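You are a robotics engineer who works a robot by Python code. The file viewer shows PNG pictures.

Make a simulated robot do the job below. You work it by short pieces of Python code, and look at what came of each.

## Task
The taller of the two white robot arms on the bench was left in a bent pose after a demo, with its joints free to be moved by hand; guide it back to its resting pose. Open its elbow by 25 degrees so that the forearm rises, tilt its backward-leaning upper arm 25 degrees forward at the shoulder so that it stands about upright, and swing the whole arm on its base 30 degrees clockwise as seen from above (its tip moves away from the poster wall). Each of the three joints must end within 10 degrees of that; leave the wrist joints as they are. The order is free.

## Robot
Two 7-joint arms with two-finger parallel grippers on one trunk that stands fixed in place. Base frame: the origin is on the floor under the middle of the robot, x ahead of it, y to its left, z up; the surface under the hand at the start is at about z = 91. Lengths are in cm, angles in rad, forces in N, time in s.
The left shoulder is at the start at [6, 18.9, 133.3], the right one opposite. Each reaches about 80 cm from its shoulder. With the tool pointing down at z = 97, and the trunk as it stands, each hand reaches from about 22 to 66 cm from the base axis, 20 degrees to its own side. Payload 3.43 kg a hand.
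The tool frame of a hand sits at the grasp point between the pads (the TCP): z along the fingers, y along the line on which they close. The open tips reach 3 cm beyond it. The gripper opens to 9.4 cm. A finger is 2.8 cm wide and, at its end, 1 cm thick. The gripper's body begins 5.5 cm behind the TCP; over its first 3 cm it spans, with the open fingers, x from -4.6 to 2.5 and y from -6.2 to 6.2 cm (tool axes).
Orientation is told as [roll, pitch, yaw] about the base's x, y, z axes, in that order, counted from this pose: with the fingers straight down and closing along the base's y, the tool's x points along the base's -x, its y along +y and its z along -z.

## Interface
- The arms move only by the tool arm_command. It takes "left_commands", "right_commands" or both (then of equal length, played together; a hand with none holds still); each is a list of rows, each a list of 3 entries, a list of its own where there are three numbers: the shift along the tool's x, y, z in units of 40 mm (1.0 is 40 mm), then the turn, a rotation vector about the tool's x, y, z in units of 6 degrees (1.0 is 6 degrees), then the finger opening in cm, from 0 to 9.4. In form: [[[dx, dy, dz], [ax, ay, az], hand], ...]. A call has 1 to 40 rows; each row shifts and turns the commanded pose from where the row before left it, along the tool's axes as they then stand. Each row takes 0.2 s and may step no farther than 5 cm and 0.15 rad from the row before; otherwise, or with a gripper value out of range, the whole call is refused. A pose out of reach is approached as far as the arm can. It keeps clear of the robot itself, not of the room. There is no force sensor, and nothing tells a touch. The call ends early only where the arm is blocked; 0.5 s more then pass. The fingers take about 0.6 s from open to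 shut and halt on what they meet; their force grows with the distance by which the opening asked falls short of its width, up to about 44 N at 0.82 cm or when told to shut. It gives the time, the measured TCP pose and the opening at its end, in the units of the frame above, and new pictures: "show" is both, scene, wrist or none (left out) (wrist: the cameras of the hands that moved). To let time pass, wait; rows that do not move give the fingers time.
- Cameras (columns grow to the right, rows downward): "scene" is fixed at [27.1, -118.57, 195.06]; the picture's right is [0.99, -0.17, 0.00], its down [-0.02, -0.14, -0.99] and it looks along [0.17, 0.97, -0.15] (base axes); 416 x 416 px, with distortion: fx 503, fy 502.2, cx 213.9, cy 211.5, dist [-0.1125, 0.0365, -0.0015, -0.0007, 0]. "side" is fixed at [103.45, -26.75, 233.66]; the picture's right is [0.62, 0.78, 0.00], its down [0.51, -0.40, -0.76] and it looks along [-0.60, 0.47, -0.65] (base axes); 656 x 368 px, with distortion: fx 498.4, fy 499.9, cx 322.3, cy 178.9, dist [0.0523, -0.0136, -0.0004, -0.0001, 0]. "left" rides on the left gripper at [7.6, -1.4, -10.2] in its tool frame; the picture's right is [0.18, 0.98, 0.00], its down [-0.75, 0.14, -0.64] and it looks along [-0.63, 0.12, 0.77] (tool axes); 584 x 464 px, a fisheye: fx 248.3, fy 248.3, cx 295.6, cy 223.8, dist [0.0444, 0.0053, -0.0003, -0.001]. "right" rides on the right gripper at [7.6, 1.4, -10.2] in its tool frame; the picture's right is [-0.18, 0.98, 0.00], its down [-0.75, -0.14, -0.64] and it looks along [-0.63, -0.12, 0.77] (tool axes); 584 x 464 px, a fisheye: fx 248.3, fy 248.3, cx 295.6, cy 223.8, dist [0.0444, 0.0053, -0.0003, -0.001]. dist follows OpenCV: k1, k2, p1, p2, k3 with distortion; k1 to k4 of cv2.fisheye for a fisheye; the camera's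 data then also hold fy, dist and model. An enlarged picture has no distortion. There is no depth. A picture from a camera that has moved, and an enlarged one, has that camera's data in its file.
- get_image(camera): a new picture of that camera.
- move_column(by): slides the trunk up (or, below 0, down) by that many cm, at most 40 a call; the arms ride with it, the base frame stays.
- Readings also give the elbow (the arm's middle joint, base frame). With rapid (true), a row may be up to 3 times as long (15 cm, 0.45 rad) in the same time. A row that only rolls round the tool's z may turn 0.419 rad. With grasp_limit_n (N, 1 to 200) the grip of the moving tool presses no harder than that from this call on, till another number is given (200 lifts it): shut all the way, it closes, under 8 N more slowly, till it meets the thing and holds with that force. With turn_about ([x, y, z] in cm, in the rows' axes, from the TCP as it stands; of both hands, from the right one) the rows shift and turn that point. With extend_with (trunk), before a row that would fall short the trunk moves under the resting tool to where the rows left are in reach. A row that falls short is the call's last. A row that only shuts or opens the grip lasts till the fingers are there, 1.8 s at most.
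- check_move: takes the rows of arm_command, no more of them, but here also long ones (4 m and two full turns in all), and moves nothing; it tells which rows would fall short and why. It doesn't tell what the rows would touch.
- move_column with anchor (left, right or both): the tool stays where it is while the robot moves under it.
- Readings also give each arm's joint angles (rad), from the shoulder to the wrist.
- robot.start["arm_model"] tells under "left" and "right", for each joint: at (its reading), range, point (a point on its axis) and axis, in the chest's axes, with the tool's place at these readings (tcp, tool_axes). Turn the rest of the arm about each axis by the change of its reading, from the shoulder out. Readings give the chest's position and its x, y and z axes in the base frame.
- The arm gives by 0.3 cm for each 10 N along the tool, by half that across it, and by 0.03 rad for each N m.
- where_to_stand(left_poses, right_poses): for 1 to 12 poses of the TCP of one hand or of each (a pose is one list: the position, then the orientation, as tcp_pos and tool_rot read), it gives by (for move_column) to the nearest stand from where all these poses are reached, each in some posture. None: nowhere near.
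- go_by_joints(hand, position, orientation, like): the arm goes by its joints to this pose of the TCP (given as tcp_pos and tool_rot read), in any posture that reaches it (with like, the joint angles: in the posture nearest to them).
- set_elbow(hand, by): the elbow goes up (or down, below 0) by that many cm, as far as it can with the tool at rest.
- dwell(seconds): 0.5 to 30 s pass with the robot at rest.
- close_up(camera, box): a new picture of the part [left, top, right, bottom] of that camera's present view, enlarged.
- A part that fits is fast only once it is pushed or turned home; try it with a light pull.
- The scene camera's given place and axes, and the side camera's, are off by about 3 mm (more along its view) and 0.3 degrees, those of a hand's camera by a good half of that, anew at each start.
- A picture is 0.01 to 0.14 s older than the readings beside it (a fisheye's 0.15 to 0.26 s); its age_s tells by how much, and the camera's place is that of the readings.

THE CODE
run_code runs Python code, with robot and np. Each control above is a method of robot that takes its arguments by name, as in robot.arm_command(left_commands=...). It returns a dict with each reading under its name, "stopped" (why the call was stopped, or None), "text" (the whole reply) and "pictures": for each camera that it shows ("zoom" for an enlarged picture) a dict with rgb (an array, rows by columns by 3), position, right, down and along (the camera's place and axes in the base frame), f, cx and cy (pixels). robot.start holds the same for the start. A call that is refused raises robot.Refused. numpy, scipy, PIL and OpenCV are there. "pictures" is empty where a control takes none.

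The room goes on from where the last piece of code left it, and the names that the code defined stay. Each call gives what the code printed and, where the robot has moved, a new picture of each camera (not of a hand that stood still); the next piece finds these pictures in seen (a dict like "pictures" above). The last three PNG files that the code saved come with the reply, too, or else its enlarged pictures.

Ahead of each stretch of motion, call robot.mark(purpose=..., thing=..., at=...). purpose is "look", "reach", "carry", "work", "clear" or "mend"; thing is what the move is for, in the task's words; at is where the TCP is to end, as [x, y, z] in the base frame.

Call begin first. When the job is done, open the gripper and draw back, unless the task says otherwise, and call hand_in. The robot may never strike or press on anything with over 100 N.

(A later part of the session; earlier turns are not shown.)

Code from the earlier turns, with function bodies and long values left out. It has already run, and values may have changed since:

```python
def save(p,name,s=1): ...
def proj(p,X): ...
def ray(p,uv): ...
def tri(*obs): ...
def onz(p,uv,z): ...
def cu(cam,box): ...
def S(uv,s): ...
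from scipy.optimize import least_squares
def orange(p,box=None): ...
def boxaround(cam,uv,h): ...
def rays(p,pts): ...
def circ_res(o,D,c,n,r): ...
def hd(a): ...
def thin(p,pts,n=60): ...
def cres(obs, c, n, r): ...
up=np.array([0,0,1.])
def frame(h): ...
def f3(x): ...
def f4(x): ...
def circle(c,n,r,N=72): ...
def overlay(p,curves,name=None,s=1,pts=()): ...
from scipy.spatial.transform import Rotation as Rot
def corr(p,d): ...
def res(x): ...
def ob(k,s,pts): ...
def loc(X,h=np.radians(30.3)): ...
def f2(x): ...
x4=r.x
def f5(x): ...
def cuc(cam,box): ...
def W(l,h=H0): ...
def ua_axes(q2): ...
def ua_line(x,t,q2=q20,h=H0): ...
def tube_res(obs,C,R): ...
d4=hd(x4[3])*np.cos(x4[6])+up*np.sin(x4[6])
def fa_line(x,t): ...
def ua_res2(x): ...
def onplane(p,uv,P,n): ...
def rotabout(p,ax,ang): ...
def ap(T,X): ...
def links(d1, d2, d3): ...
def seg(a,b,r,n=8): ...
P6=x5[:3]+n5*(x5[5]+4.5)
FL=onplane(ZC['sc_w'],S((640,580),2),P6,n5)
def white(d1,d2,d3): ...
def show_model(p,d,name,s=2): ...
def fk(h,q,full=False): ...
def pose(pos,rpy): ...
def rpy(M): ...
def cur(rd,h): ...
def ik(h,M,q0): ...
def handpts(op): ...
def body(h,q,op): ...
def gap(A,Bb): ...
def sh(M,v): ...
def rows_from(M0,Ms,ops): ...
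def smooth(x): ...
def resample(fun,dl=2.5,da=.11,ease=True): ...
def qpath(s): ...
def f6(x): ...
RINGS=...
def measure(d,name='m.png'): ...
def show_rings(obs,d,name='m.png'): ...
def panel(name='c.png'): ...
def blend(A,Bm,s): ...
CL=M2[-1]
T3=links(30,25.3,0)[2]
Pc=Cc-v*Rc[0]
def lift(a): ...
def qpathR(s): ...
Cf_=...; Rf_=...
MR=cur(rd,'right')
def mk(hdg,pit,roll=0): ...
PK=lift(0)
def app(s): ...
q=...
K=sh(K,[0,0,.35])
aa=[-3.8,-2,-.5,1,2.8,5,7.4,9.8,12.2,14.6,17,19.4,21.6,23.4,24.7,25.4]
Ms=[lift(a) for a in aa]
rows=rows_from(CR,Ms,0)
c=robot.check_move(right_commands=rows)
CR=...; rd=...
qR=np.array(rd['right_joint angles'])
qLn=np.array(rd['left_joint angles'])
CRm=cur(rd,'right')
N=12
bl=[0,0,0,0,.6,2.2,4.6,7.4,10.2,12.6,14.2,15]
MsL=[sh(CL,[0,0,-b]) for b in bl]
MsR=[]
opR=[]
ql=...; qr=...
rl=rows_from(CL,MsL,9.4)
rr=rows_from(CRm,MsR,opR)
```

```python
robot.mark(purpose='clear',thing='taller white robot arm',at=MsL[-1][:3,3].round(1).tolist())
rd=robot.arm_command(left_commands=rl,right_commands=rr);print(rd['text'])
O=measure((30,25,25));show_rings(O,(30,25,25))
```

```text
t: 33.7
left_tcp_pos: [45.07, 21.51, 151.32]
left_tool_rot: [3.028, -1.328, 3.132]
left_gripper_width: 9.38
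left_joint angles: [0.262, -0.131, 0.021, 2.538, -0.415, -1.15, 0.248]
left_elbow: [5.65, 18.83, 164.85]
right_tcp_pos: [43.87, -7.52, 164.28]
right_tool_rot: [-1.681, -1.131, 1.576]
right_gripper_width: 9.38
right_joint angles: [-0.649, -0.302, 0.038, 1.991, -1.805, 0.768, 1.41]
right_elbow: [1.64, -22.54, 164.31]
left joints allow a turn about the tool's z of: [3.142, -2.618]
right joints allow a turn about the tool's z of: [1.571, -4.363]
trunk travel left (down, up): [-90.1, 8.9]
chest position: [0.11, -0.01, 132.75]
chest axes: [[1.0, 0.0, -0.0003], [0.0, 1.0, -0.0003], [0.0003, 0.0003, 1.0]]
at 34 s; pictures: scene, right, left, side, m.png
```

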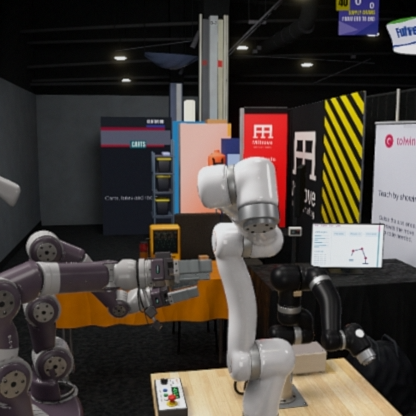

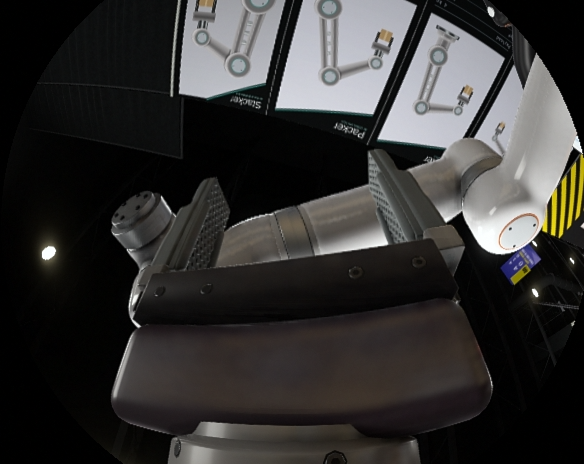

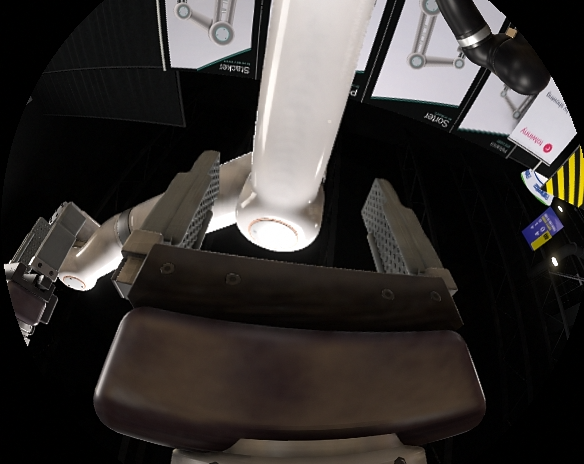

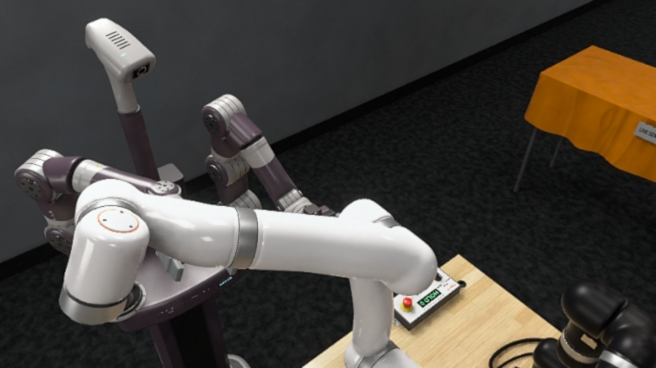

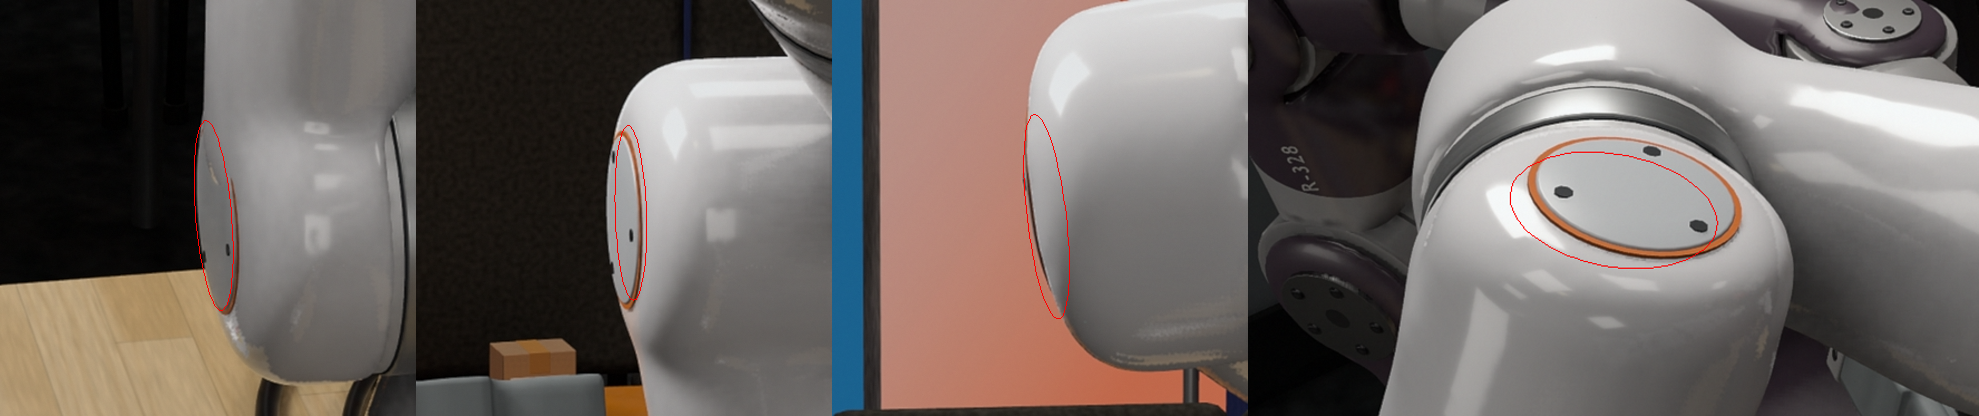

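```python
pl=robot.get_image(camera='left')['pictures']['left'];pr=robot.get_image(camera='right')['pictures']['right']
def curves(d):
    T=links(*d);return [ap(T[li],circle(c,n,r)) for _,li,c,n,r in RINGS[1:3]]+[ap(T[2],circle(x4[:3],d4,4.5)),ap(T[2],circle(FL,P6-FL,3.4))]
overlay(pl,curves((30,25,25)),'a.png',1.8);overlay(pr,curves((30,25,25)),'b.png',1.8)
obs=[]
for p,li,c,n,r in [O[0],O[1],O[3]]:
    pts=orange(p);pred=proj(p,ap(links(30,25,25)[li],circle(c,n,r)))
    pts=pts[np.linalg.norm(pts[:,None]-pred[None],axis=2).min(1)<30]
    obs.append(([(p['position'],rays(p,pts[::max(1,len(pts)//40)]))],li,c,n,r))
def fr(d): return np.concatenate([cres(o,ap(links(*d)[li],c),links(*d)[li][:3,:3]@n,r) for o,li,c,n,r in obs])
r=least_squares(fr,[30,25,25],loss='soft_l1',f_scale=.2);print(r.x.round(1),np.std(r.fun))
```

```text
[29.7 24.3 24.7] 0.11727639230130928
at 34 s; pictures: a.png, b.png
```

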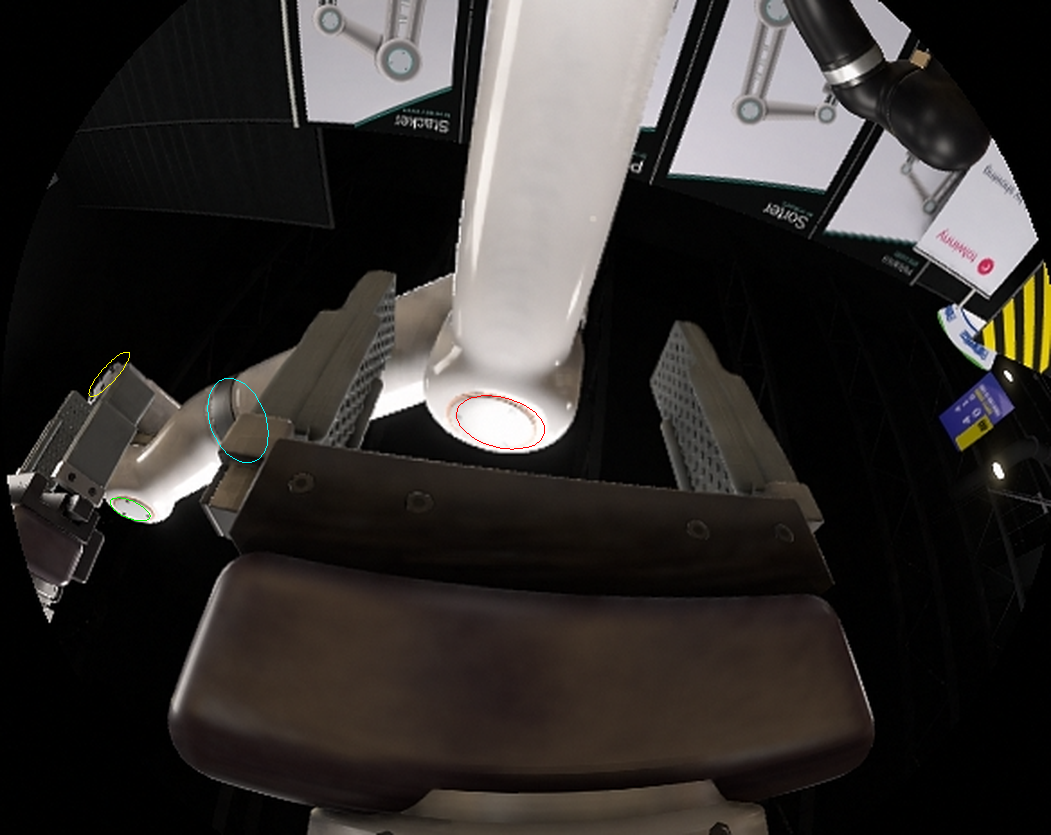

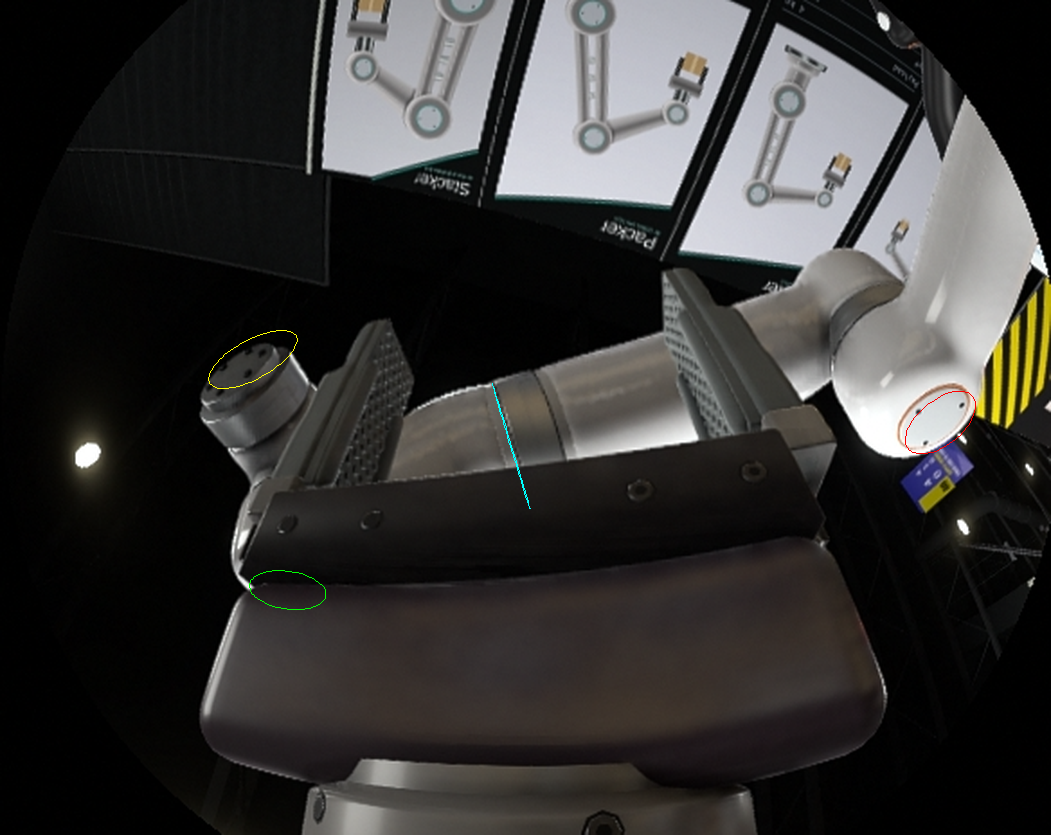

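Request:
hand_in()

```text
Handed in.
```

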